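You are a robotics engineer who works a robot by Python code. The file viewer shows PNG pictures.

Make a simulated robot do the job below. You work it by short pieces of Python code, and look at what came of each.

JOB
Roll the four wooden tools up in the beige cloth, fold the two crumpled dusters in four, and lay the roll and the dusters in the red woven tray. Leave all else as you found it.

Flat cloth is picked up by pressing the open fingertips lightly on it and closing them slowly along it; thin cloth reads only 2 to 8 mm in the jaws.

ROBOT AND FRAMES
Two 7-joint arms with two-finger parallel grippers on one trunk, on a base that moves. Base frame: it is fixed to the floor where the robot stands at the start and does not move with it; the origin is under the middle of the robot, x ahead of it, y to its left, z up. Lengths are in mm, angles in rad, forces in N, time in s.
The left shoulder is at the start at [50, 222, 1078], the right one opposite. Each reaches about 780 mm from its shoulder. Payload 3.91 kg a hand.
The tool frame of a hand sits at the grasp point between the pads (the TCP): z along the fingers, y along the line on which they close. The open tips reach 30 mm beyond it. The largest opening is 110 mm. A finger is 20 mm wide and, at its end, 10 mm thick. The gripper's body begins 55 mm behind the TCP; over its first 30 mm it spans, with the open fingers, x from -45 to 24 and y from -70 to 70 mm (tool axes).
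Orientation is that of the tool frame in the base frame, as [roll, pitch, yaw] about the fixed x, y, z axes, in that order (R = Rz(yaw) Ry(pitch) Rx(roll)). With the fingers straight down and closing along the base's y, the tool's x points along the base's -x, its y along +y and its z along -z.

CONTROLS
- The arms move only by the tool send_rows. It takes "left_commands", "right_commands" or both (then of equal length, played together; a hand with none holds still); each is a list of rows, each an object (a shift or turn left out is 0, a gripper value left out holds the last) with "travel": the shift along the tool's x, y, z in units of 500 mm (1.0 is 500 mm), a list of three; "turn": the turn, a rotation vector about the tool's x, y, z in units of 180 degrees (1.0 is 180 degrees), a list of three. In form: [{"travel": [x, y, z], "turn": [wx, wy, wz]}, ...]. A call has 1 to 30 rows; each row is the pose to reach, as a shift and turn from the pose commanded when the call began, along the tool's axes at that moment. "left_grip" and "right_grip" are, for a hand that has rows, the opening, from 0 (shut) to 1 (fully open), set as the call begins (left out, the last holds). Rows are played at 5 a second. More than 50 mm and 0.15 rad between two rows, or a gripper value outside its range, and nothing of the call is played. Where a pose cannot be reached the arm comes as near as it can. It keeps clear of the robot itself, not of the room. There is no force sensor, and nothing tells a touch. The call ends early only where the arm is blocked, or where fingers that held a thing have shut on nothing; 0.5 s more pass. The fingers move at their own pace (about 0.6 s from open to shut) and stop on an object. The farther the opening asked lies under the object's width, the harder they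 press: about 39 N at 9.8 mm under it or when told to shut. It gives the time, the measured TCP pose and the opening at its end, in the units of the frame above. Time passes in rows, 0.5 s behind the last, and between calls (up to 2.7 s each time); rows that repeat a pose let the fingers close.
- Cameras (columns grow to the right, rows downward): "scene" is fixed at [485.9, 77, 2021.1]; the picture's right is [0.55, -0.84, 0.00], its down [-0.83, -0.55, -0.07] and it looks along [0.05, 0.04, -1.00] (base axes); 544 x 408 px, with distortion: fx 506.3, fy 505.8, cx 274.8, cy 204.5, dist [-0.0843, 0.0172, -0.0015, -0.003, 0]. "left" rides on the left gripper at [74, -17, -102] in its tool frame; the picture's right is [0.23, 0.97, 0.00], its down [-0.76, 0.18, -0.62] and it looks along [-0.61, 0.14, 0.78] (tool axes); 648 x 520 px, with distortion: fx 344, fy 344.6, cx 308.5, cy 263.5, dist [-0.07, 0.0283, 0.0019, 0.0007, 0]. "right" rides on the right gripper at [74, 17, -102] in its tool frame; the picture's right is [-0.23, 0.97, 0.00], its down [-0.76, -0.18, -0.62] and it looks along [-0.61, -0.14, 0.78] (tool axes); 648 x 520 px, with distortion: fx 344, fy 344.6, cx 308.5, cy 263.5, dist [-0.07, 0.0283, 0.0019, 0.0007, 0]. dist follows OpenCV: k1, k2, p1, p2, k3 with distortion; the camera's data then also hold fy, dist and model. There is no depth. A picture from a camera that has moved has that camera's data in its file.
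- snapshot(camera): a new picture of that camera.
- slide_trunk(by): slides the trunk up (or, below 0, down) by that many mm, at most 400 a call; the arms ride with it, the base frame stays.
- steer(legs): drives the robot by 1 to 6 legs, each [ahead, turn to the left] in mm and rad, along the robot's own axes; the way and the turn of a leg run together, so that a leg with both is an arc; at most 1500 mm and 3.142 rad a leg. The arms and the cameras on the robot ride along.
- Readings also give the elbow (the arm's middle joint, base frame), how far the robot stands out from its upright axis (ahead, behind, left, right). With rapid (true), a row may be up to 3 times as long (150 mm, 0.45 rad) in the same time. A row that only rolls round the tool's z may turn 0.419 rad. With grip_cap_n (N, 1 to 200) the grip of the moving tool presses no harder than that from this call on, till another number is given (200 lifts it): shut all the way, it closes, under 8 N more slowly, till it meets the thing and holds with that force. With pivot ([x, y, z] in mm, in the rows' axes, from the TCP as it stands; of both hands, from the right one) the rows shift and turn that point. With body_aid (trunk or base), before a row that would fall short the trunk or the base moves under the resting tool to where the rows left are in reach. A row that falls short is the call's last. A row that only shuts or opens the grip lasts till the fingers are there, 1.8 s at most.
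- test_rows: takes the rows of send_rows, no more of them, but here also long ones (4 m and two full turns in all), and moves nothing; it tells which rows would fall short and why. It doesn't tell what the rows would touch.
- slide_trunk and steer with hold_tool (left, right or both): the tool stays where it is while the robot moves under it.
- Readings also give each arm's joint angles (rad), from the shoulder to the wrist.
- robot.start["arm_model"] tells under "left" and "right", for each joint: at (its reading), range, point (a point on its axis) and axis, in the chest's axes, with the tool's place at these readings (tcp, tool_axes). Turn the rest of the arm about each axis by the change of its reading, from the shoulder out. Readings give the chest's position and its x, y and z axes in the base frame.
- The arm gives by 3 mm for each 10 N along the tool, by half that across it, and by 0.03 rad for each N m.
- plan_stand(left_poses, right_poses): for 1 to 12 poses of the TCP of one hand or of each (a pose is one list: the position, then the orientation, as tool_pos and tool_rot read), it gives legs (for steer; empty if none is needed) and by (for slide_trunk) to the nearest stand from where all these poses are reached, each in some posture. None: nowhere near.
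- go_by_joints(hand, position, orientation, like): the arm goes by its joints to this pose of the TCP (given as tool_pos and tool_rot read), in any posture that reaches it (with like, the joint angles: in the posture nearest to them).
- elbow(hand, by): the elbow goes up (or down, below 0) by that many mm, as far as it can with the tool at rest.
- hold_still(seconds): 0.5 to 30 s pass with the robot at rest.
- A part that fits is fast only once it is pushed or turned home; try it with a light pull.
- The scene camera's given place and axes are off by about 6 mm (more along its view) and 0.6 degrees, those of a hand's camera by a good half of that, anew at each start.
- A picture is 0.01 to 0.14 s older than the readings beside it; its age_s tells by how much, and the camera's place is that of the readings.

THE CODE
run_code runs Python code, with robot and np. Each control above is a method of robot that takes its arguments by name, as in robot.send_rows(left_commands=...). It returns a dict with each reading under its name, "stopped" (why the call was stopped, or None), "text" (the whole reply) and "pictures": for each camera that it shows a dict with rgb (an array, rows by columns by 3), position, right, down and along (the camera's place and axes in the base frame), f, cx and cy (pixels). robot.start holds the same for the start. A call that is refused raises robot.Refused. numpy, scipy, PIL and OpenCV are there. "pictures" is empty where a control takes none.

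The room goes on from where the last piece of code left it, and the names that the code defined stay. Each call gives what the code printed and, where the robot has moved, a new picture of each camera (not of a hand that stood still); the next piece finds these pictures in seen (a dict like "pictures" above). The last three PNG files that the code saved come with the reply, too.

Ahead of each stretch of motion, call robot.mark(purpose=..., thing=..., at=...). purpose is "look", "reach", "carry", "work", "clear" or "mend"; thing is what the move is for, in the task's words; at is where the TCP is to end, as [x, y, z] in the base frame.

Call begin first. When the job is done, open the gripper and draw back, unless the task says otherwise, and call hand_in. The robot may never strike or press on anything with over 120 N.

Request:
begin()

```text
The code runs in /workdir/runs/start0.
t: 0.0
left_tool_pos: [432.8, 310.2, 1014.7]
left_tool_rot: [3.138, 0.007, 3.138]
left_opening: 110.0
left_joint angles: [-0.586, 2.283, 0.637, 1.724, 2.126, -1.412, 0.529]
left_elbow: [176.0, 440.0, 1238.0]
right_tool_pos: [395.5, -79.6, 996.3]
right_tool_rot: [-3.142, 0.0, -3.14]
right_opening: 110.0
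right_joint angles: [1.808, 0.517, -1.491, 1.829, -1.319, 1.707, -1.806]
right_elbow: [311.0, -352.0, 1143.0]
trunk travel left (down, up): [-320.0, 163.0]
robot x, y, heading: [-1.7, -1.6, -0.001]
stands out: [480.0, 290.0, 510.0, 410.0]
chest position: [-0.0, 0.0, 1077.9]
chest axes: [[1.0, 0.0, 0.0], [0.0, 1.0, 0.0], [0.0, 0.0, 1.0]]
at 0 s; pictures: scene, right, left
```

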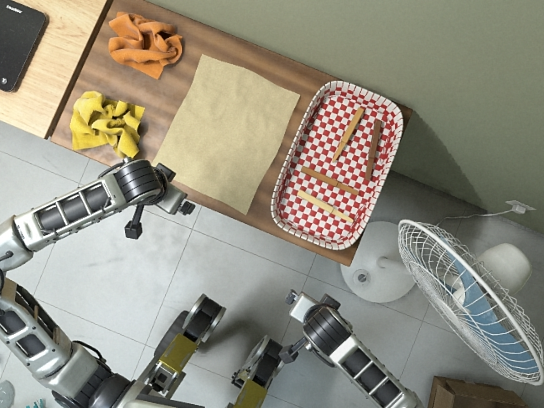

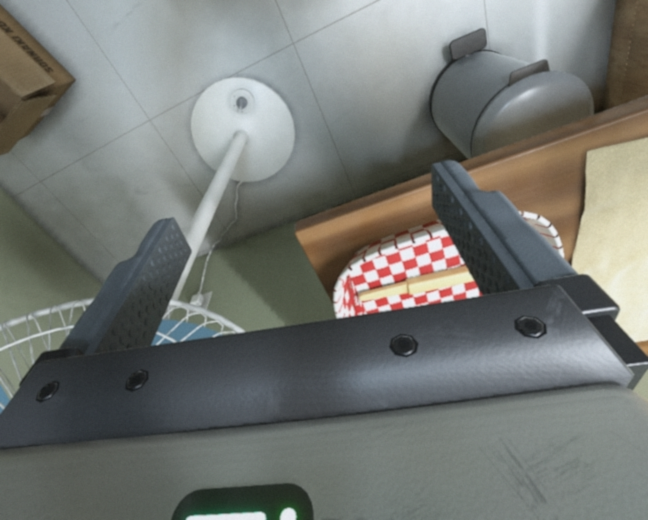

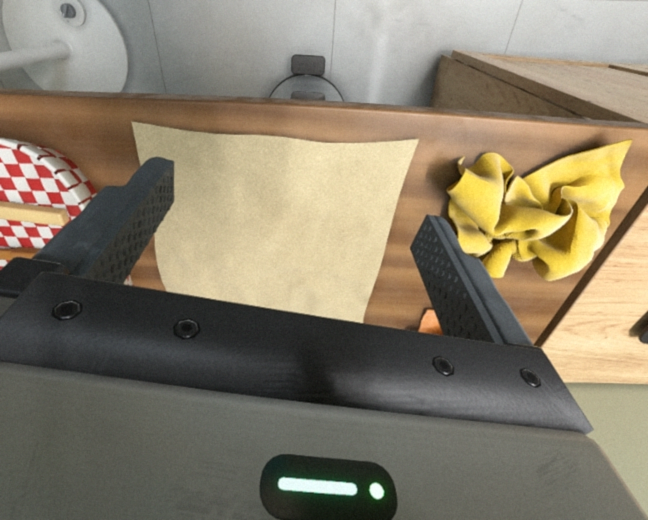

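```python
import numpy as np, cv2, pprint
from PIL import Image
print(robot.start.keys())
for k,v in robot.start.items():
    if k not in ('pictures','text'): print(k, v)
for c,p in robot.start['pictures'].items():
    print(c,{k:(v if k!='rgb' else v.shape) for k,v in p.items()})
P0=robot.start['pictures']
im=Image.fromarray(P0['scene']['rgb']); im.crop((40,0,440,290)).resize((1600,1160),Image.LANCZOS).save('s0.png')
Image.fromarray(P0['left']['rgb']).resize((1296,1040),Image.LANCZOS).save('l0.png')
Image.fromarray(P0['right']['rgb']).resize((1296,1040),Image.LANCZOS).save('r0.png')
```

```text
dict_keys(['stopped', 'text', 't', 'left_tool_pos', 'left_tool_rot', 'left_opening', 'left_joint angles', 'left_elbow', 'right_tool_pos', 'right_tool_rot', 'right_opening', 'right_joint angles', 'right_elbow', 'trunk travel left (down, up)', 'robot x, y, heading', 'stands out', 'chest position', 'chest axes', 'pictures', 'arm_model'])
stopped None
t 0.0
left_tool_pos [432.8, 310.2, 1014.7]
left_tool_rot [3.138, 0.007, 3.138]
left_opening 110.0
left_joint angles [-0.586, 2.283, 0.637, 1.724, 2.126, -1.412, 0.529]
left_elbow [176.0, 440.0, 1238.0]
right_tool_pos [395.5, -79.6, 996.3]
right_tool_rot [-3.142, 0.0, -3.14]
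right_opening 110.0
right_joint angles [1.808, 0.517, -1.491, 1.829, -1.319, 1.707, -1.806]
right_elbow [311.0, -352.0, 1143.0]
trunk travel left (down, up) [-320.0, 163.0]
robot x, y, heading [-1.7, -1.6, -0.001]
stands out [480.0, 290.0, 510.0, 410.0]
chest position [-0.0, 0.0, 1077.9]
chest axes [[1.0, 0.0, 0.0], [0.0, 1.0, 0.0], [0.0, 0.0, 1.0]]
arm_model {'left': {'at': [-0.58695, 2.28254, 0.63652, 1.72508, 2.12616, -1.41267, 0.52883], 'range': [[-1.15192, 2.96706], [-0.40143, 2.56563], [-2.56563, 2.56563], [0.03491, 2.51327], [-2.86234, 2.86234], [-2.00713, 2.00713], [-3.00197, 3.00197]], 'point': [[50.0, 157.8, 0.0], [50.0, 222.2, 0.0], [82.3, 289.8, 48.6], [176.0, 439.8, 160.4], [264.6, 407.5, 156.8], [431.5, 309.6, 126.8], [431.9, 309.8, 71.8]], 'axis': [[0.0, -1.0, 0.0], [0.8326, 0.0, -0.5538], [-0.3618, -0.7572, -0.5439], [0.1578, 0.5253, -0.8362], [-0.8523, 0.5001, 0.1533], [-0.507, -0.8619, -0.0066], [-0.007, -0.0035, 1.0]], 'slides': [False, False, False, False, False, False, False], 'tcp': [432.8, 310.2, -63.2], 'tool_axes': [[-1.0, 0.0028, -0.007], [0.0028, 1.0, 0.0035], [0.007, 0.0035, -1.0]]}, 'right': {'at': [1.80816, 0.51714, -1.49121, 1.82841, -1.31877, 1.70606, -1.80607], 'range': [[-1.15192, 2.96706], [-0.40143, 2.56563], [-2.56563, 2.56563], [0.03491, 2.51327], [-2.86234, 2.86234], [-2.00713, 2.00713], [-3.00197, 3.00197]], 'point': [[50.0, -157.8, 0.0], [50.0, -222.2, 0.0], [125.4, -266.4, 18.2], [310.6, -352.0, 64.7], [350.5, -268.4, 82.0], [395.5, -79.6, 108.4], [395.5, -79.6, 53.4]], 'axis': [[0.0, -1.0, 0.0], [0.2351, 0.0, -0.972], [0.8449, -0.4944, 0.2043], [-0.2725, -0.0691, 0.9597], [0.2298, 0.9639, 0.1347], [-0.9727, 0.2319, 0.0002], [-0.0003, -0.0002, -1.0]], 'slides': [False, False, False, False, False, False, False], 'tcp': [395.5, -79.6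, -81.6], 'tool_axes': [[-1.0, -0.0012, 0.0003], [-0.0012, 1.0, -0.0002], [-0.0003, -0.0002, -1.0]]}}
scene {'position': array([ 485.9,   77. , 2021.1]), 'right': array([ 0.5493, -0.8356,  0.    ]), 'down': array([-0.8339, -0.5481, -0.0652]), 'along': array([ 0.0545,  0.0358, -0.9979]), 'f': 506.3, 'cx': 274.8, 'cy': 204.5, 'fy': 505.8, 'dist': array([-0.0843,  0.0172, -0.0015, -0.003 ,  0.    ]), 'model': 'radial', 'age_s': 0.088, 'rgb': (408, 544, 3)}
right {'position': array([ 320.1,  -63.7, 1098.8]), 'right': array([2.253e-01, 9.743e-01, 1.000e-04]), 'down': array([ 0.7605, -0.176 ,  0.625 ]), 'along': array([ 0.609 , -0.1408, -0.7806]), 'f': 344.0, 'cx': 308.5, 'cy': 263.5, 'fy': 344.6, 'dist': array([-0.07  ,  0.0283,  0.0019,  0.0007,  0.    ]), 'model': 'radial', 'age_s': 0.039, 'rgb': (520, 648, 3)}
left {'position': array([ 357.6,  291.8, 1116. ]), 'right': array([-0.2253,  0.9743,  0.001 ]), 'down': array([0.756 , 0.1741, 0.631 ]), 'along': array([ 0.6146,  0.1428, -0.7758]), 'f': 344.0, 'cx': 308.5, 'cy': 263.5, 'fy': 344.6, 'dist': array([-0.07  ,  0.0283,  0.0019,  0.0007,  0.    ]), 'model': 'radial', 'age_s': 0.021, 'rgb': (520, 648, 3)}
at 0 s; pictures: s0.png, l0.png, r0.png
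```

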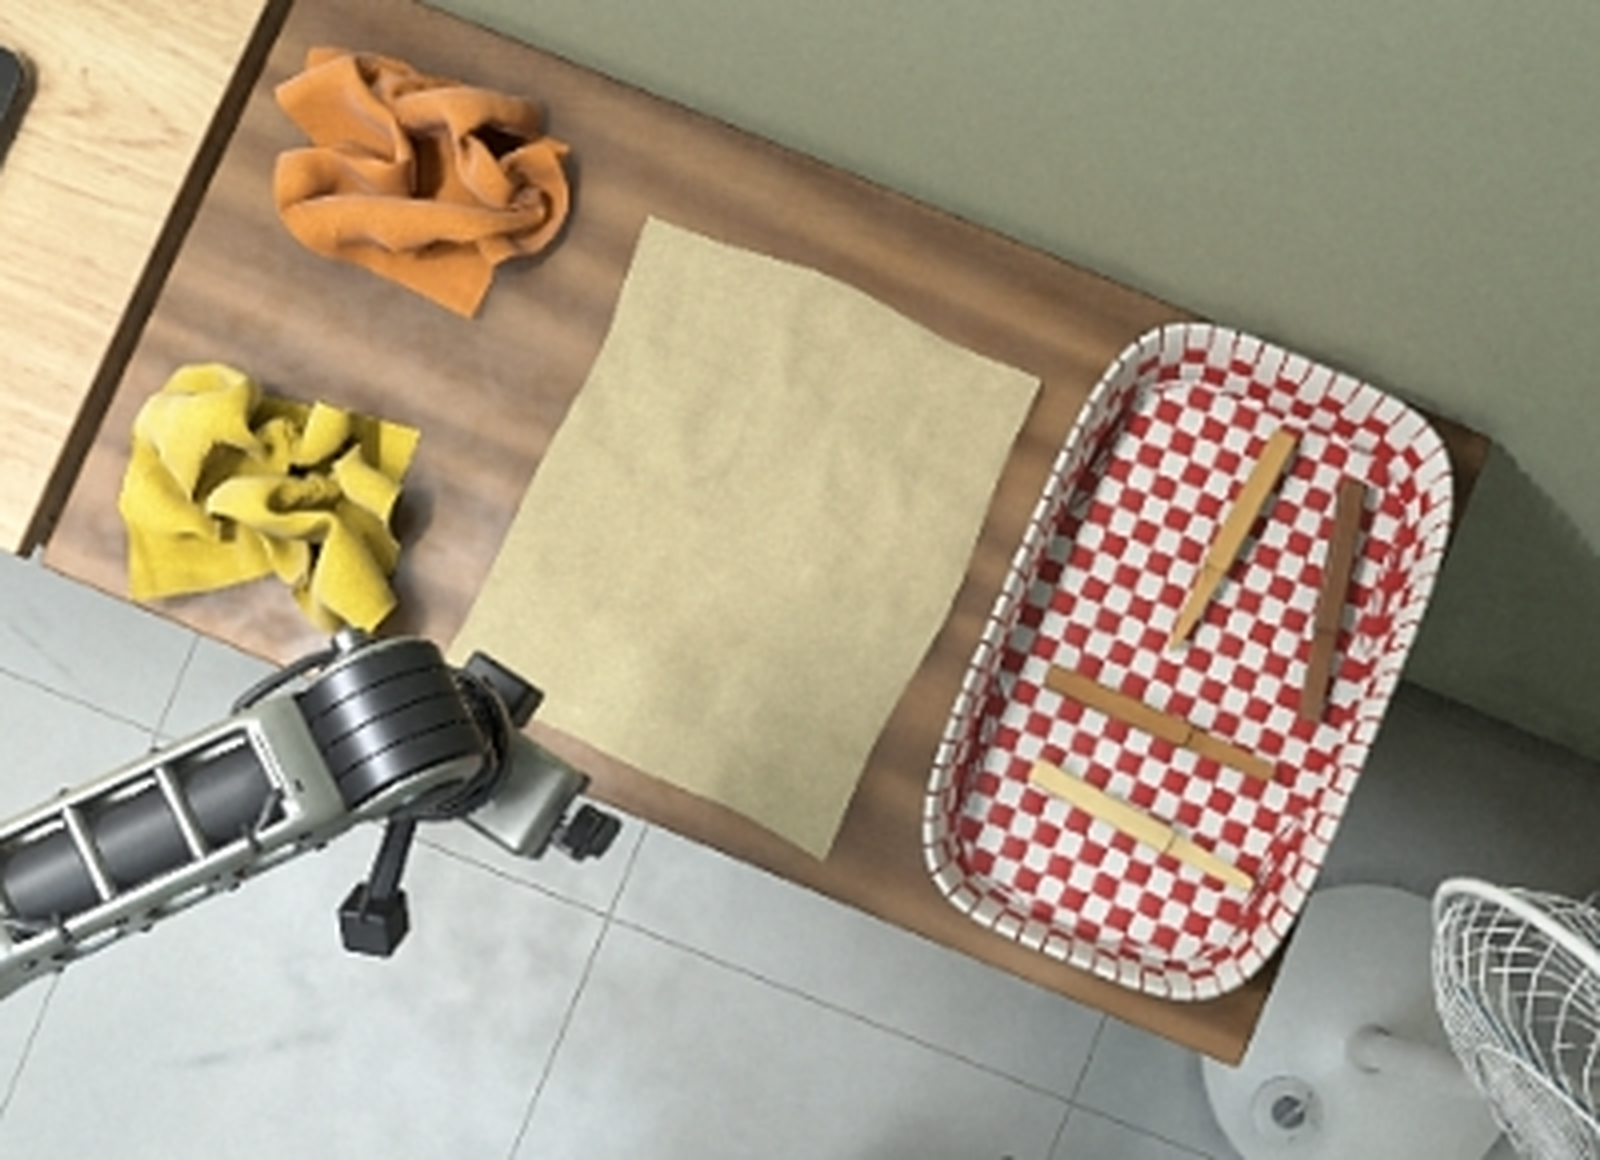

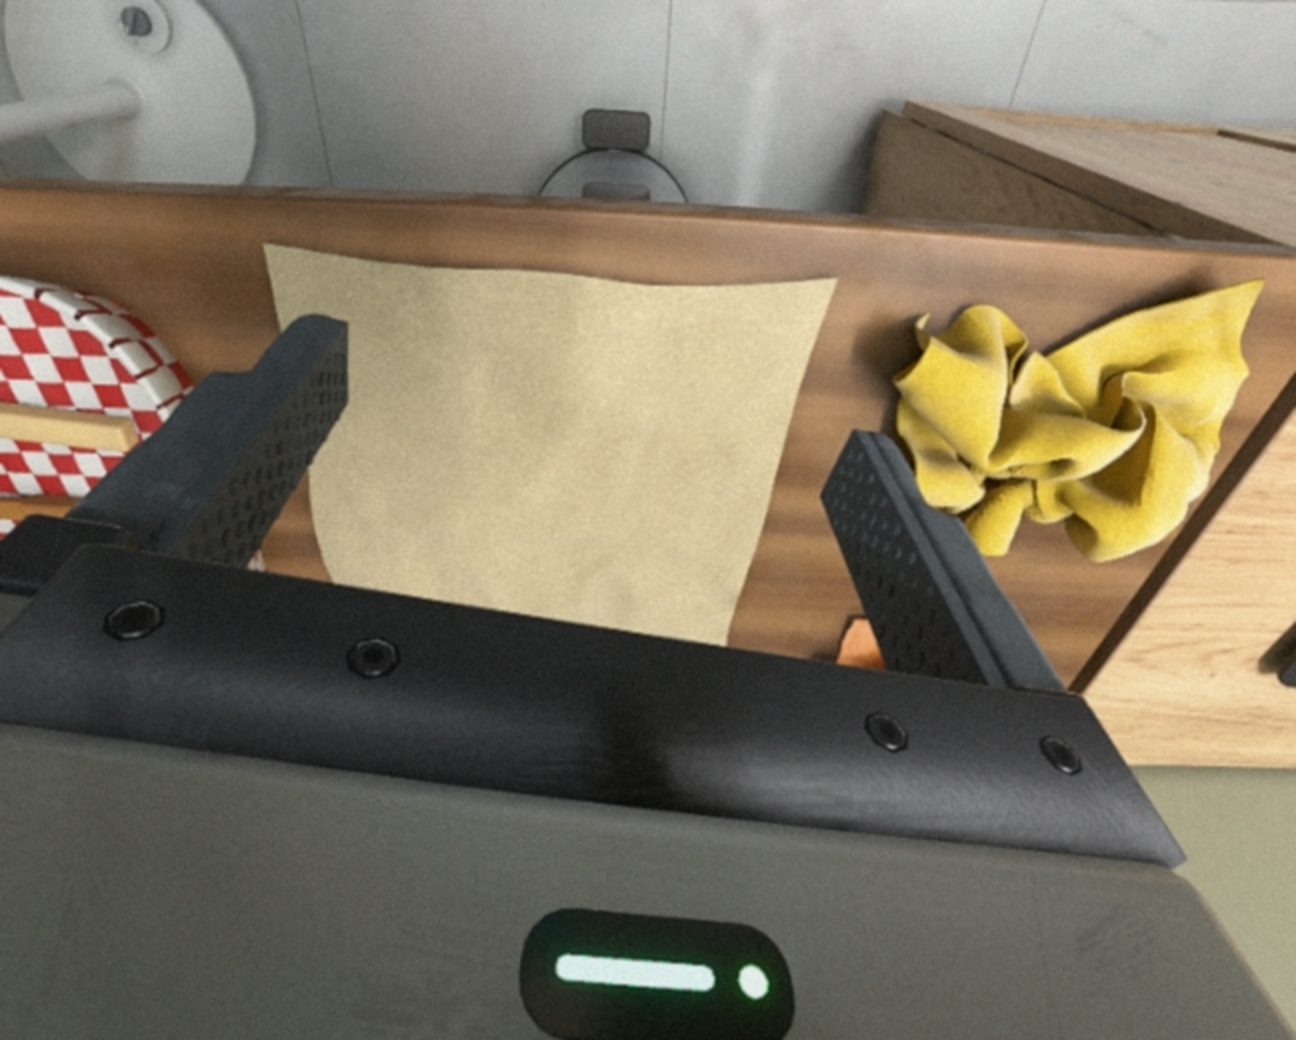

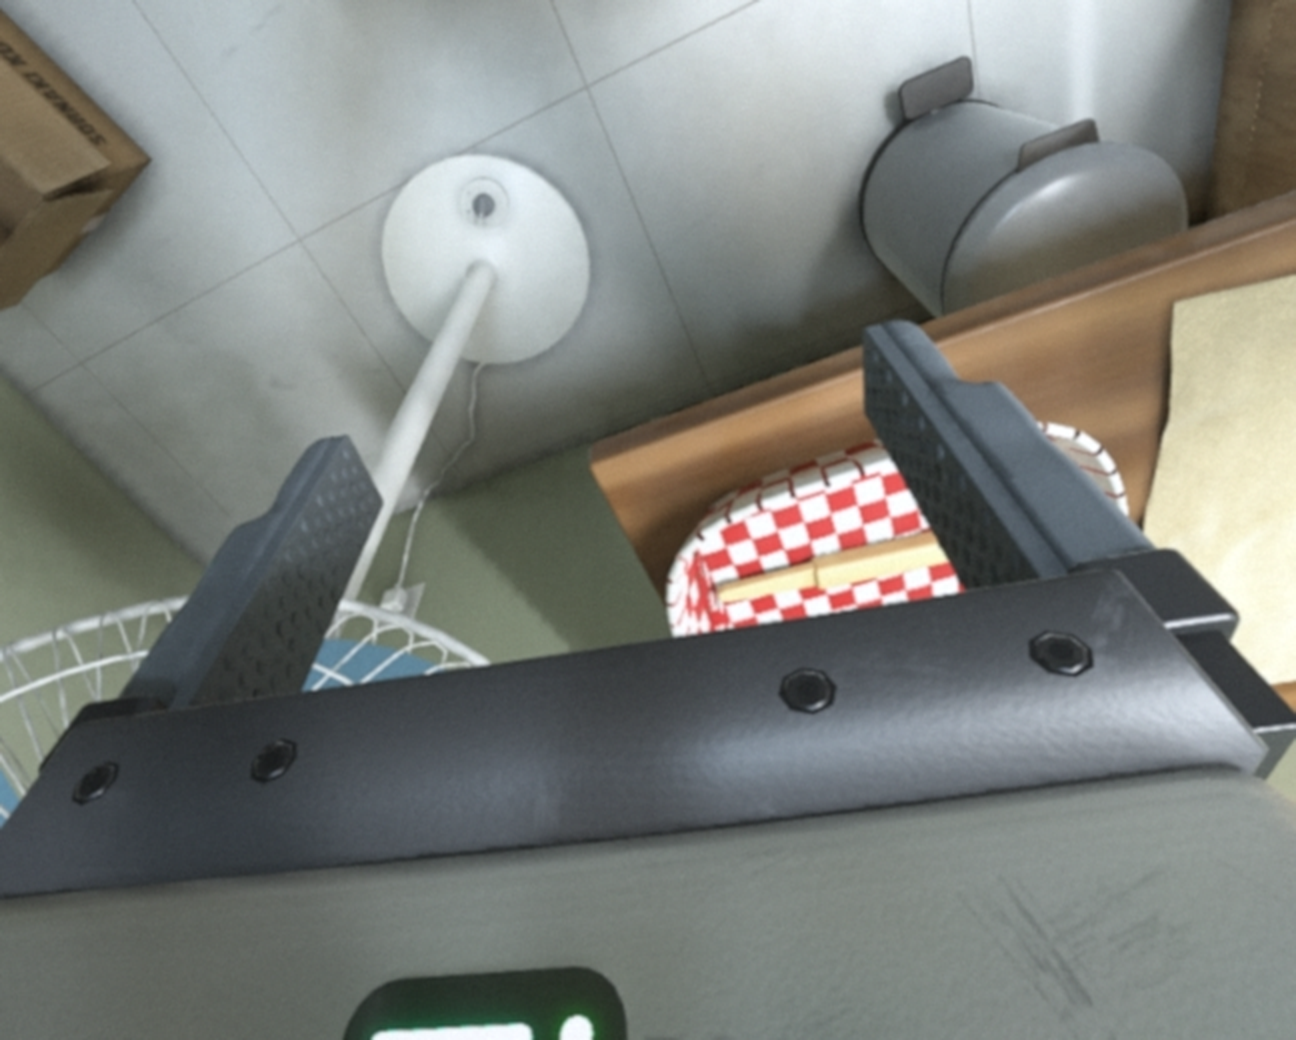

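```python
from scipy.spatial.transform import Rotation as Rot
def Kof(p): return np.array([[p['f'],0,p['cx']],[0,p.get('fy',p['f']),p['cy']],[0,0,1.]])
def Rcam(p): return np.stack([p['right'],p['down'],p['along']],1)
def ray(p,uv):
    n=cv2.undistortPointsIter(np.array([[uv]],float),Kof(p),np.array(p['dist'],float),None,None,(cv2.TERM_CRITERIA_COUNT|cv2.TERM_CRITERIA_EPS,100,1e-10))[0,0]
    d=Rcam(p)@np.array([n[0],n[1],1.]); return np.array(p['position'],float), d/np.linalg.norm(d)
def onz(p,uv,z):
    o,d=ray(p,uv); return o+d*(z-o[2])/d[2]
def proj(p,X):
    X=np.atleast_2d(np.array(X,float)); c=(X-p['position'])@Rcam(p)
    uv,_=cv2.projectPoints(c,np.zeros(3),np.zeros(3),Kof(p),np.array(p['dist'],float)); return uv[:,0]
def tri(*obs):
    A=np.zeros((3,3));b=np.zeros(3);rs=[]
    for p,uv in obs:
        o,d=ray(p,uv);M=np.eye(3)-np.outer(d,d);A+=M;b+=M@o;rs.append((o,M))
    X=np.linalg.solve(A,b); return X,[round(float(np.linalg.norm(M@(X-o))),1) for o,M in rs]
np.set_printoptions(precision=1,suppress=True,linewidth=160)
S,L,R_=P0['scene'],P0['left'],P0['right']
s=lambda u,v:((u+.5)/4-.5+40,(v+.5)/4-.5)
h=lambda u,v:((u+.5)/2-.5,(v+.5)/2-.5)
print('cloth near right',tri((S,s(824,860)),(L,h(264,243)),(R_,h(1174,301))))
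print(tri((S,s(824,860)),(L,h(264,243))),tri((L,h(264,243)),(R_,h(1174,301))),tri((S,s(824,860)),(R_,h(1174,301))))
print('table corner',tri((S,s(1242,1062)),(R_,h(591,462))))
print('yellow corner',tri((S,s(132,599)),(L,h(1263,281))))
print('tool end',tri((S,s(1036,770)),(L,h(130,430))))
print('tool end2',tri((S,s(1250,884)),(R_,h(719,592))))
```

```text
cloth near right (array([486.8, 161.2, 796.8]), [8.5, 6.7, 3.2])
(array([487.6, 161.5, 801.3]), [7.4, 7.4]) (array([481.2, 157.3, 801.2]), [0.4, 0.4]) (array([491.8, 168.7, 783.8]), [2.2, 2.2])
table corner (array([ 530.9, -122.7,  763.1]), [5.5, 5.5])
yellow corner (array([392.4, 609.6, 803.7]), [1.0, 1.0])
tool end (array([603.1,  83.5, 804.8]), [8.0, 8.0])
tool end2 (array([624.5, -63.9, 789.5]), [5.6, 5.6])
at 0 s; pictures: none, as the robot has not moved
```

```python
ZT=797
pts={'clothFL':s(651,215),'clothFR':s(1041,379),'clothNR':s(824,860),'tabNR':s(1242,1062),'tabFR':s(1492,438),'tabNL':s(42,565),'tabF':s(415,0),'tabLtop':s(293,0),
'y':s(270,490),'o':s(420,180),'t1a':s(1288,432),'t1b':s(1172,648),'t2a':s(1354,482),'t2b':s(1309,720),'t3a':s(1048,676),'t3b':s(1273,773),'t4a':s(1036,770),'t4b':s(1250,884)}
for k,v in pts.items(): print(k,onz(S,v,ZT))
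print('L',[onz(L,h(*q),ZT) for q in [(264,243),(837,278),(1263,281),(0,185),(1296,255)]])
print('R',[onz(R_,h(*q),ZT) for q in [(1174,301),(591,462),(1296,212)]])
def topview(p,z,x0,x1,y0,y1,sc=1.5,grid=50,name=None):
    # picture up = +x, left = +y
    W=int((y1-y0)*sc);H=int((x1-x0)*sc)
    yy,xx=np.meshgrid(y1-np.arange(W)/sc,x1-np.arange(H)/sc)
    X=np.stack([xx.ravel(),yy.ravel(),np.full(xx.size,z)],1)
    c=(X-p['position'])@Rcam(p); a=c[:,0]/c[:,2]; b=c[:,1]/c[:,2]; k1,k2,p1,p2,k3=p['dist']; r2=a*a+b*b
    f=1+k1*r2+k2*r2*r2; u=p['f']*(a*f+2*p1*a*b+p2*(r2+2*a*a))+p['cx']; v=p['fy']*(b*f+p1*(r2+2*b*b)+2*p2*a*b)+p['cy']
    u[(c[:,2]<=0)|(r2>2.5)]=-100
    im=cv2.remap(p['rgb'],u.reshape(H,W).astype('f4'),v.reshape(H,W).astype('f4'),cv2.INTER_CUBIC)
    if grid:
        ov=im.copy()
        for x in range(int(np.ceil(x0/grid)*grid),int(x1),grid):
            r=int((x1-x)*sc);cv2.line(ov,(0,r),(W,r),(0,255,255),1)
        for y in range(int(np.ceil(y0/grid)*grid),int(y1),grid):
            cc=int((y1-y)*sc);cv2.line(ov,(cc,0),(cc,H),(0,255,255),1)
        im=cv2.addWeighted(ov,.3,im,.7,0)
        for x in range(int(np.ceil(x0/grid)*grid),int(x1),grid): cv2.putText(im,str(x),(2,int((x1-x)*sc)-2),0,.45,(0,0,255),1)
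        for y in range(int(np.ceil(y0/grid)*grid),int(y1),grid): cv2.putText(im,str(y),(int((y1-y)*sc)+2,12),0,.45,(0,0,255),1)
    if name: Image.fromarray(im).save(name)
    return im
_=topview(S,ZT,200,1100,-500,900,1.1,name='top.png')
_=topview(L,ZT,300,900,0,800,1.6,name='topl.png')
```

```text
clothFL [769.2 478.4 797. ]
clothFR [814.5 218.7 797. ]
clothNR [493.4 166.4 797. ]
tabNR [ 530.  -111.8  797. ]
tabFR [938.7 -34.8 797. ]
tabNL [379.1 672.3 797. ]
tabF [804.8 683.6 797. ]
tabLtop [763.  749.5 797. ]
y [495.9 578.7 797. ]
o [709.3 612.9 797. ]
t1a [871.   73.3 797. ]
t1b [718.1  60.5 797. ]
t2a [867.2  22.4 797. ]
t2b [727.1 -33.5 797. ]
t3a [661.9 114.4 797. ]
t3b [687.6 -32.6 797. ]
t4a [609.7  89.1 797. ]
t4b [623.  -57.4 797. ]
L [array([483.3, 155.3, 797. ]), array([440.9, 416.6, 797. ]), array([392.2, 617. , 797. ]), array([481.8,  42.2, 797. ]), array([378.6, 622.1, 797. ])]
R [array([483. , 160.3, 797. ]), array([ 509.8, -121.8,  797. ]), array([452.7, 200.8, 797. ])]
at 0 s; pictures: top.png, topl.png
```

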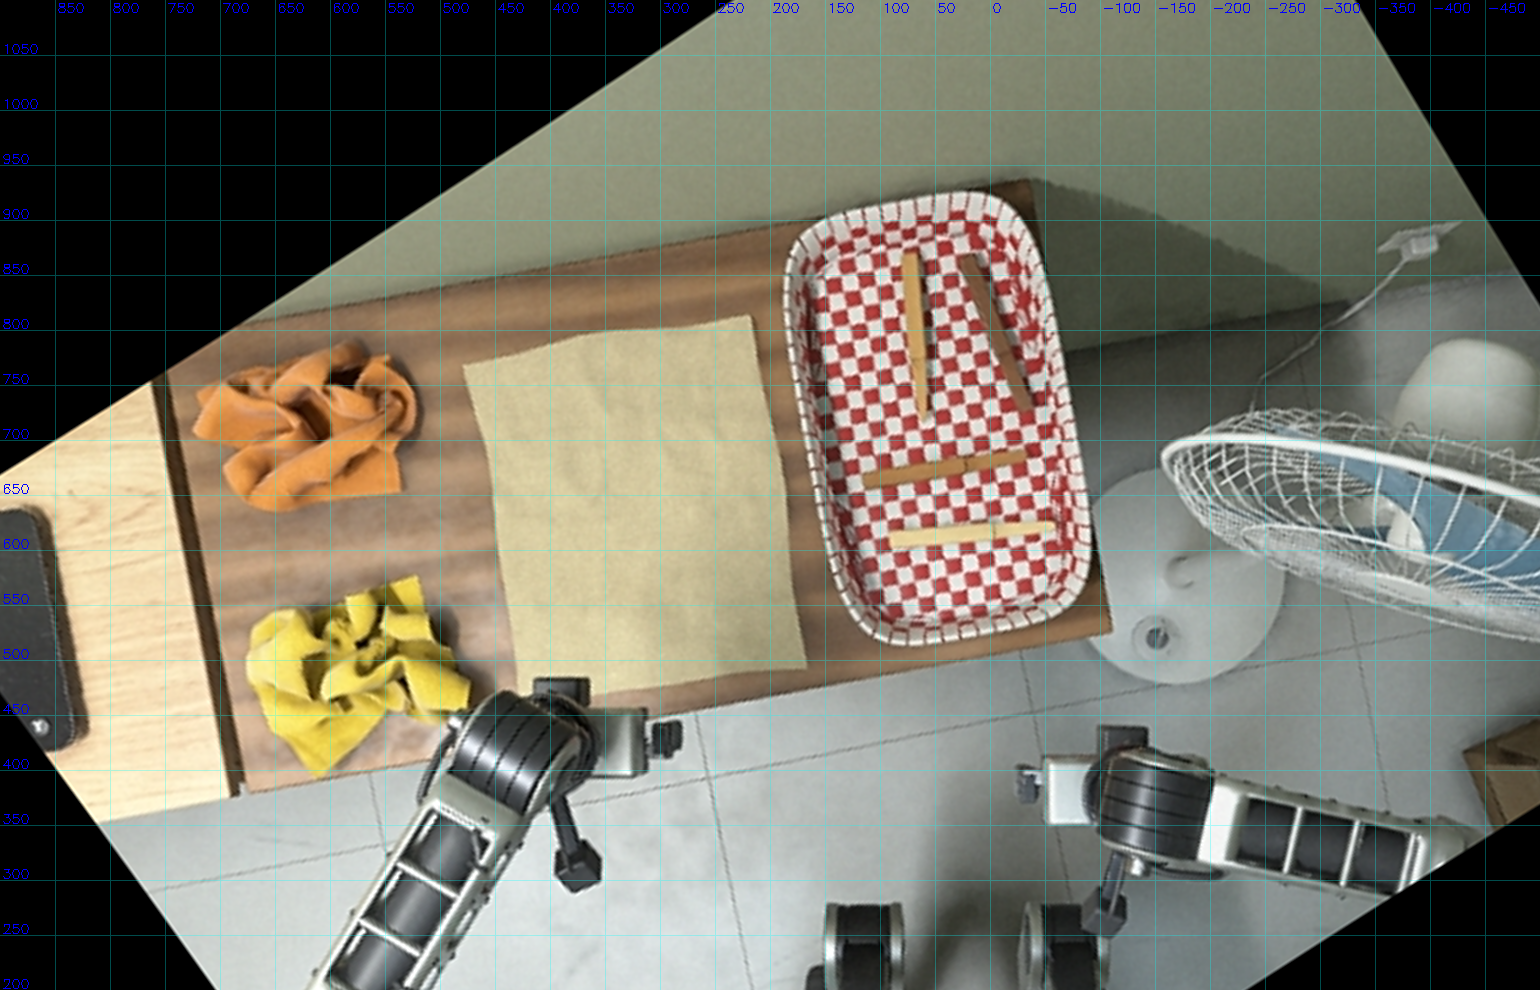

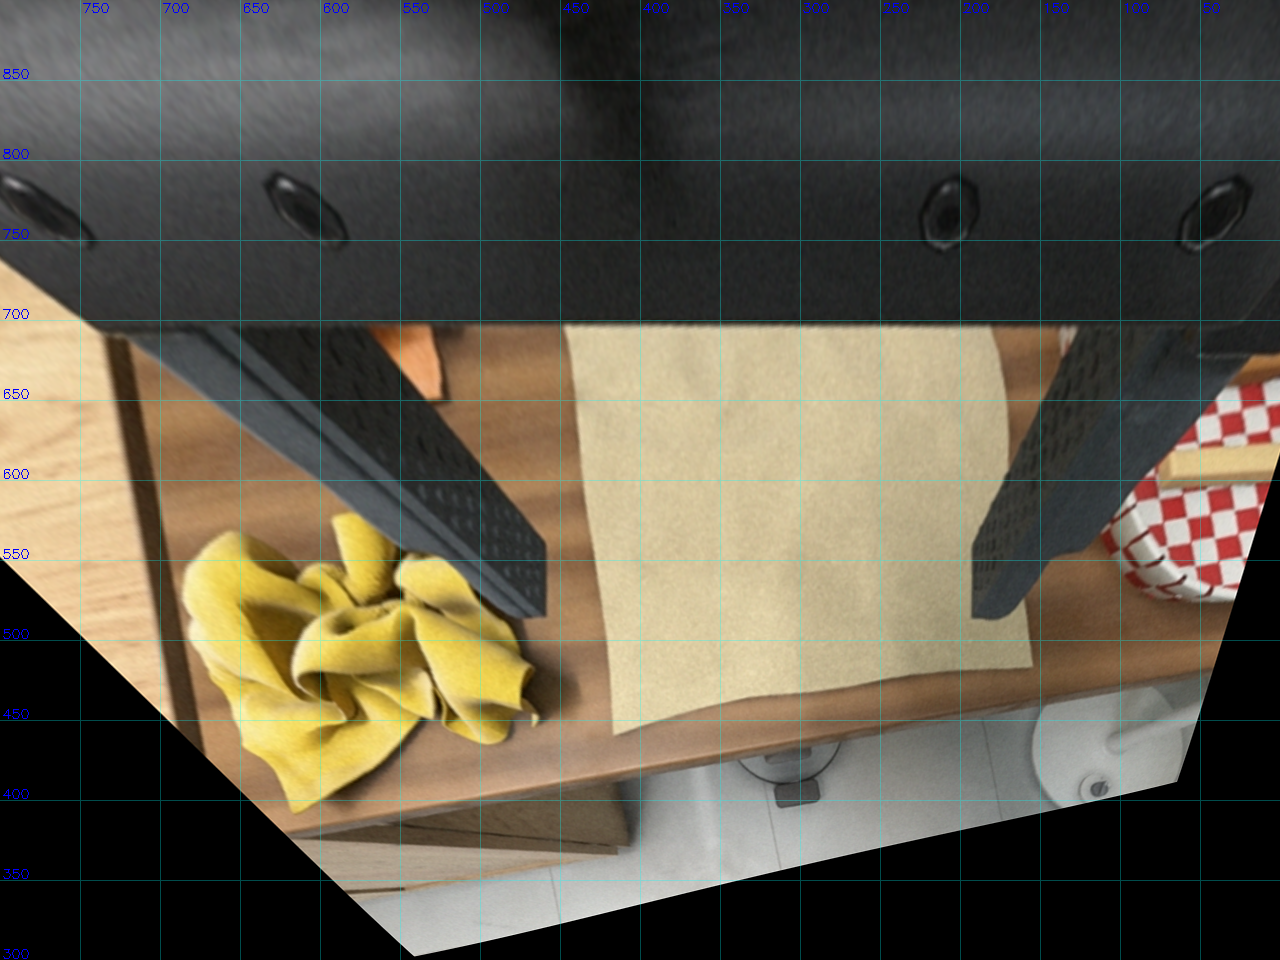

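```python
Image.fromarray(S['rgb']).crop((0,200,544,408)).resize((1632,624),Image.LANCZOS).save('s1.png')
print('fan knob',tri((S,s(1288,1112)),(R_,h(483,205)),(L,h(137,22))))
print('fan pole foot',tri((R_,h(483,270)),(L,h(125,97))))
print('bin pedal',tri((R_,h(935,87)),(L,h(616,130))))
print('bin lid tab',tri((R_,h(1058,142)),(L,h(616,190))))
print('tile',tri((S,s(608,914)),(R_,h(971,0))), onz(S,s(608,914),0),onz(S,s(1071,1106),0),onz(R_,h(586,88),0),onz(R_,h(301,240),0))
print('cabinet foot',onz(L,h(885,112),0),onz(L,h(908,103),100))
for z in (900,1000,1100,1200,1300): print(z,'fan left',onz(S,(399,228),z),onz(S,(470,375),z),onz(S,(540,370),z), proj(R_,onz(S,(399,228),z)))
for q in [(207,297),(222,310),(265,337),(283,347),(170,370)]: print(q,onz(S,q,100),onz(S,q,300))
print(robot.start['text'])
```

```text
fan knob (array([ 527.7, -304.3,   39.3]), [17.2, 11.9, 6.0])
fan pole foot (array([ 613. , -343.2,   37.8]), [5.0, 5.0])
bin pedal (array([511.1, 327.2,  41.2]), [3.9, 3.9])
bin lid tab (array([522.4, 328.8, 362.3]), [0.4, 0.4])
tile (array([377.6, 328.1, 188.2]), [34.2, 34.2]) [334.7 374.9   0. ] [ 428.8 -115.7    0. ] [ 411.4 -129.6    0. ] [ 504.6 -614.5    0. ]
cabinet foot [407.9 697.6   0. ] [386.5 685.8 100. ]
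900 fan left [ 655.2 -143.   900. ] [ 467.8 -456.2  900. ] [ 562.9 -588.8  900. ] [[306.9 397. ]]
1000 fan left [ 640.1 -123.4 1000. ] [ 469.4 -408.6 1000. ] [ 556.1 -529.4 1000. ] [[325.3 494.2]]
1100 fan left [ 625.  -103.8 1100. ] [ 471. -361. 1100.] [ 549.2 -470.  1100. ] [[360.6 683.5]]
1200 fan left [ 609.9  -84.2 1200. ] [ 472.6 -313.5 1200. ] [ 542.3 -410.6 1200. ] [[ 686.4 2652.7]]
1300 fan left [ 594.8  -64.5 1300. ] [ 474.2 -265.9 1300. ] [ 535.5 -351.2 1300. ] [[6.7e+07 3.7e+08]]
(207, 297) [157.8 167.  100. ] [192.  157.7 300. ]
(222, 310) [148.3  92.8 100. ] [183.5  91.1 300. ]
(265, 337) [152.7 -98.4 100. ] [187.4 -80.1 300. ]
(283, 347) [ 158.4 -175.7  100. ] [ 192.5 -149.4  300. ]
(170, 370) [-148.7  131.3  100. ] [-82.7 125.7 300. ]
t: 0.0
left_tool_pos: [432.8, 310.2, 1014.7]
left_tool_rot: [3.138, 0.007, 3.138]
left_opening: 110.0
left_joint angles: [-0.586, 2.283, 0.637, 1.724, 2.126, -1.412, 0.529]
left_elbow: [176.0, 440.0, 1238.0]
right_tool_pos: [395.5, -79.6, 996.3]
right_tool_rot: [-3.142, 0.0, -3.14]
right_opening: 110.0
right_joint angles: [1.808, 0.517, -1.491, 1.829, -1.319, 1.707, -1.806]
right_elbow: [311.0, -352.0, 1143.0]
trunk travel left (down, up): [-320.0, 163.0]
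robot x, y, heading: [-1.7, -1.6, -0.001]
stands out: [480.0, 290.0, 510.0, 410.0]
chest position: [-0.0, 0.0, 1077.9]
chest axes: [[1.0, 0.0, 0.0], [0.0, 1.0, 0.0], [0.0, 0.0, 1.0]]
at 0 s; pictures: s1.png
```

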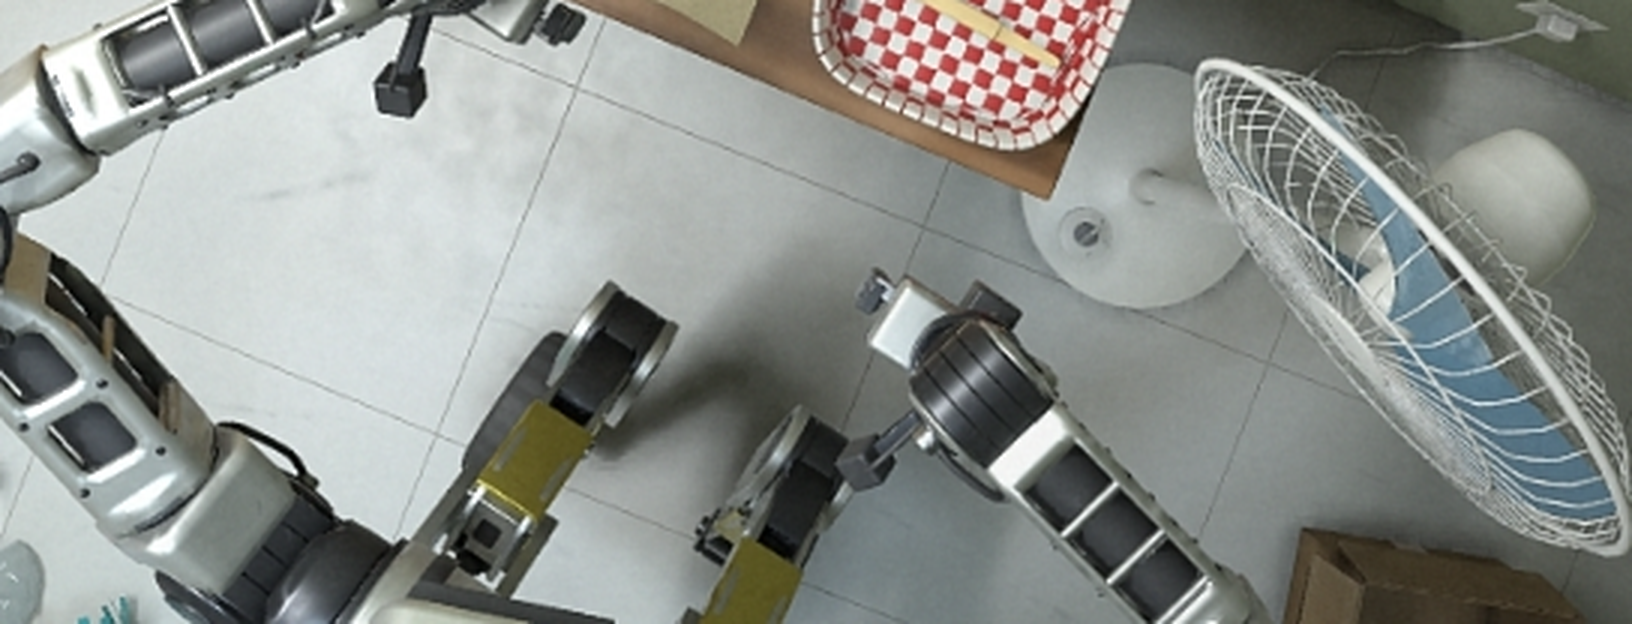

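```python
from scipy.optimize import least_squares
from scipy.spatial.transform import Slerp
TH=0.190; T0=np.array([518.,-120.,0]); RT=Rot.from_euler('z',TH).as_matrix()
def W(u,v,z): return T0+RT@np.array([u,v,z],float)
def Tf(p): return (np.array(p,float)-T0)@RT
RD=np.diag([-1.,1,-1])
def ori(yaw=0,fwd=0,side=0):
    # degrees; yaw about the fingers' axis (left +), fwd: fingers point away from robot, side: fingers point to the left
    return RT@Rot.from_euler('y',-fwd,degrees=True).as_matrix()@Rot.from_euler('x',side,degrees=True).as_matrix()@Rot.from_euler('z',yaw,degrees=True).as_matrix()@RD
AM=robot.start['arm_model']
def fk(hn,q):
    m=AM[hn];Rm=np.eye(3);t=np.zeros(3);pts=[]
    for i in range(7):
        a=np.array(m['axis'][i]);a=a/np.linalg.norm(a);p=np.array(m['point'][i]);pts.append(Rm@p+t)
        Ri=Rot.from_rotvec(a*(q[i]-m['at'][i])).as_matrix()
        t=t+Rm@(p-Ri@p);Rm=Rm@Ri
    return Rm@np.array(m['tcp'])+t,Rm@np.array(m['tool_axes']).T,pts
def ik(hn,p,Rw,q0,chest,head):
    Rc=Rot.from_euler('z',head).as_matrix();pc=(p-chest)@Rc;Rcw=Rc.T@Rw;rg=np.array(AM[hn]['range'])
    def f(q):
        a,b,_=fk(hn,q);return np.r_[a-pc,200*Rot.from_matrix(b@Rcw.T).as_rotvec(),0.5*(q-q0)]
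    r=least_squares(f,np.clip(q0,rg[:,0]+.04,rg[:,1]-.04),bounds=(rg[:,0]+.03,rg[:,1]-.03))
    return r.x,np.linalg.norm(r.fun[:6]),Rc@fk(hn,r.x)[2][3]+chest
qL=np.array(AM['left']['at']);qR=np.array(AM['right']['at'])
for k,v in pts.items(): print(k,Tf(onz(S,v,ZT)+[-9,-8,0]),end='; ')
print()
for su in (-230,-270):
  ch=W(su,480,1078)
  for hn,u,v,z,o in [('right',305,130,835,ori(0)),('right',120,140,835,ori(90)),('right',120,140,835,ori(-90)),('right',80,412,830,ori(90)),('right',80,412,830,ori(-90)),('right',20,330,830,ori(0)),('left',20,500,830,ori(0)),('right',350,412,850,ori(0,30)),('left',370,640,830,ori(0,10)),('right',150,650,830,ori(0)),('right',100,400,1200,ori(0,40)),('left',100,660,1200,ori(0,40))]:
    q,e,el=ik(hn,W(u,v,z),o,qL if hn=='left' else qR,ch,TH);print(su,hn,u,v,z,'err',round(e,1),np.round(q,1),Tf(el))
```

```text
clothFL [349.3 534.1 797. ]; clothFR [344.8 270.5 797. ]; clothNR [ 19.6 279.7 797. ]; tabNR [  2.9  -0.4 797. ]; tabFR [418.8  -1.9 797. ]; tabNL [  2.9 798.1 797. ]; tabF [423.1 728.8 797. ]; tabLtop [394.4 801.4 797. ]; y [ 99.9 684.1 797. ]; o [315.9 677.4 797. ]; t1a [372.8 117.  797. ]; t1b [220.2 133.3 797. ]; t2a [359.4  67.7 797. ]; t2b [211.3  39.3 797. ]; t3a [175.2 196.9 797. ]; t3b [172.7  47.7 797. ]; t4a [119.2 181.9 797. ]; t4b [104.6  35.5 797. ]; 
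-230 right 305 130 835 err 0.0 [ 1.5  0.8 -1.7  1.2 -1.5  1.4 -2.8] [  31.3   47.7 1066. ]
-230 right 120 140 835 err 110.2 [ 2.1  1.  -2.5  2.4 -2.1  1.2 -3. ] [ -18.5   17.2 1148.7]
-230 right 120 140 835 err 0.0 [ 1.5  1.4 -1.7  2.1 -1.7  1.4 -0.9] [-107.3  -31.4 1072.5]
-230 right 80 412 830 err 5.6 [ 1.9  0.4 -2.1  2.2 -1.6  1.1 -3. ] [  90.3  161.3 1159.1]
-230 right 80 412 830 err 0.0 [ 1.4  0.5 -1.6  2.2 -1.8  1.5  0.1] [  82.4  123.6 1032.4]
-230 right 20 330 830 err 5.1 [ 1.3  0.9 -1.6  2.5 -1.8  1.6 -1.5] [  19.1   43.8 1018.8]
-230 left 20 500 830 err 81.4 [-1.1  2.5  1.   2.5  1.5 -0.9  1.8] [  53.7  858.  1178.2]
-230 right 350 412 850 err 0.0 [ 1.6  0.4 -1.8  1.4 -2.1  1.2 -1.9] [ 105.6  172.  1073.1]
-230 left 370 640 830 err 83.6 [-1.1  2.5  0.8  1.6  1.8 -0.7  0.8] [  53.7  860.4 1174.4]
-230 right 150 650 830 err 0.0 [ 1.5 -0.3 -1.7  1.1 -1.6  1.4 -1.7] [  96.1  369.2 1059.8]
-230 right 100 400 1200 err 0.0 [ 2.3  0.5 -1.2  2.  -1.4  1.9 -1.6] [  14.5  126.2 1261.8]
-230 left 100 660 1200 err 0.0 [-0.   2.3  1.   2.2  2.1 -1.3  1.1] [-167.3  904.8 1296.5]
-270 right 305 130 835 err 0.0 [ 1.5  0.7 -1.7  0.9 -1.5  1.4 -2.9] [  22.3   84.6 1061.9]
-270 right 120 140 835 err 116.7 [ 2.1  0.9 -2.5  2.3 -2.1  1.1 -3. ] [ -47.7   26.2 1153. ]
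-270 right 120 140 835 err 0.0 [ 1.5  1.3 -1.7  1.9 -1.6  1.4 -0.9] [-114.9  -21.2 1071.6]
-270 right 80 412 830 err 22.4 [ 2.   0.3 -2.2  2.1 -1.6  1.  -3. ] [  49.6  175.3 1175.1]
-270 right 80 412 830 err 0.0 [ 1.4  0.5 -1.6  2.  -1.7  1.5 -0.1] [  45.2  126.3 1041.9]
-270 right 20 330 830 err 0.0 [ 1.5  0.9 -1.7  2.4 -1.8  1.5 -1.6] [ -11.3   45.6 1058.5]
-270 left 20 500 830 err 80.3 [-1.1  2.5  1.   2.4  1.6 -0.9  1.6] [  13.7  858.1 1178.1]
-270 right 350 412 850 err 0.0 [ 1.6  0.3 -1.8  1.2 -2.   1.1 -2. ] [  71.8  196.4 1072.1]
-270 left 370 640 830 err 108.3 [-1.1  2.5  0.7  1.5  1.8 -0.7  0.8] [  13.7  860.5 1174.3]
-270 right 150 650 830 err 0.0 [ 1.5 -0.4 -1.7  0.9 -1.5  1.4 -1.9] [  50.6  381.6 1057.8]
-270 right 100 400 1200 err 0.0 [ 2.3  0.5 -1.3  1.9 -1.5  1.8 -1.7] [ -16.   127.  1251.8]
-270 left 100 660 1200 err 0.0 [-0.1  2.4  0.9  2.1  2.  -1.3  1.1] [-185.7  894.2 1303.6]
at 0 s; pictures: none, as the robot has not moved
```

```python
G=W(-255,480,0); d=G[:2]-np.array([-1.7,-1.6]); a=np.arctan2(d[1],d[0])
robot.mark(purpose="reach",thing="the wooden tools (stand square to the table)",at=[float(x) for x in W(140,400,996)])
last=robot.steer(legs=[[0,float(a+.001)],[float(np.linalg.norm(d)),0],[0,float(TH-a)]])
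print(last['text'])
```

```text
t: 7.2
left_tool_pos: [544.2, 692.6, 1014.6]
left_tool_rot: [3.138, 0.007, -2.955]
left_opening: 110.0
left_joint angles: [-0.586, 2.283, 0.635, 1.723, 2.126, -1.414, 0.527]
left_elbow: [268.0, 771.0, 1238.0]
right_tool_pos: [580.6, 302.0, 996.3]
right_tool_rot: [3.142, 0.0, -2.951]
right_opening: 110.0
right_joint angles: [1.808, 0.517, -1.491, 1.829, -1.319, 1.707, -1.806]
right_elbow: [549.0, 18.0, 1142.0]
trunk travel left (down, up): [-320.0, 163.0]
robot x, y, heading: [176.0, 306.2, 0.189]
stands out: [480.0, 290.0, 510.0, 410.0]
chest position: [177.3, 305.9, 1077.9]
chest axes: [[0.9822, 0.1879, 0.0001], [-0.1879, 0.9822, -0.0002], [-0.0001, 0.0002, 1.0]]
at 7 s; pictures: scene, right, left
```

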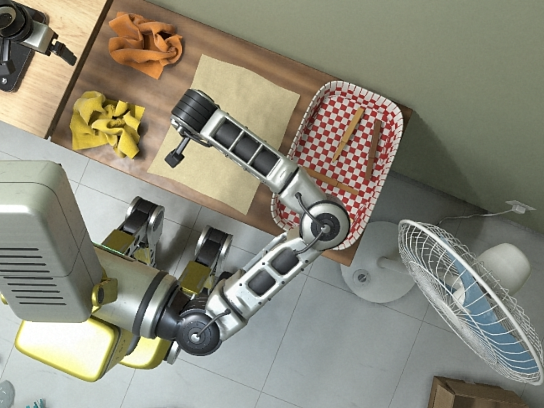

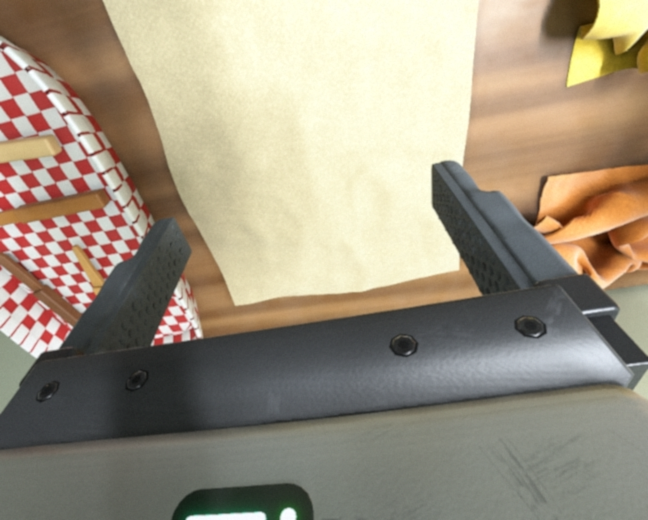

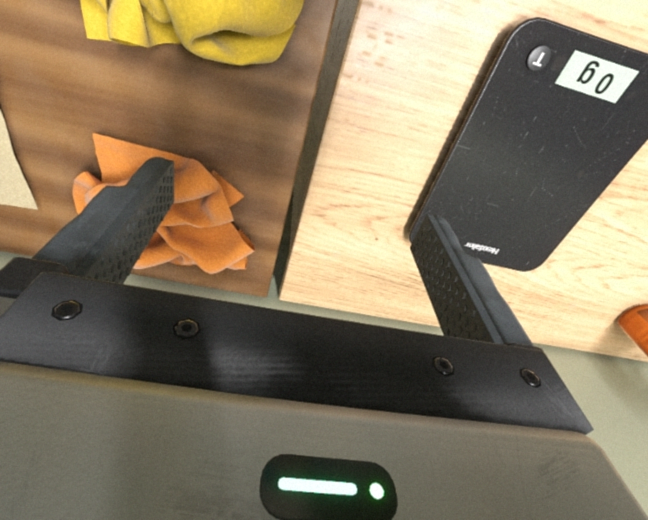

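```python
P1=dict(seen)
def big(p,name,box=None,k=2):
    im=Image.fromarray(p['rgb'])
    if box: im=im.crop(box)
    im.resize((im.width*k,im.height*k),Image.LANCZOS).save(name)
big(P1['right'],'r1.png',(0,0,648,380),3);big(P1['left'],'l1.png',(0,0,400,320),4)
```

```text
at 7 s; pictures: r1.png, l1.png
```

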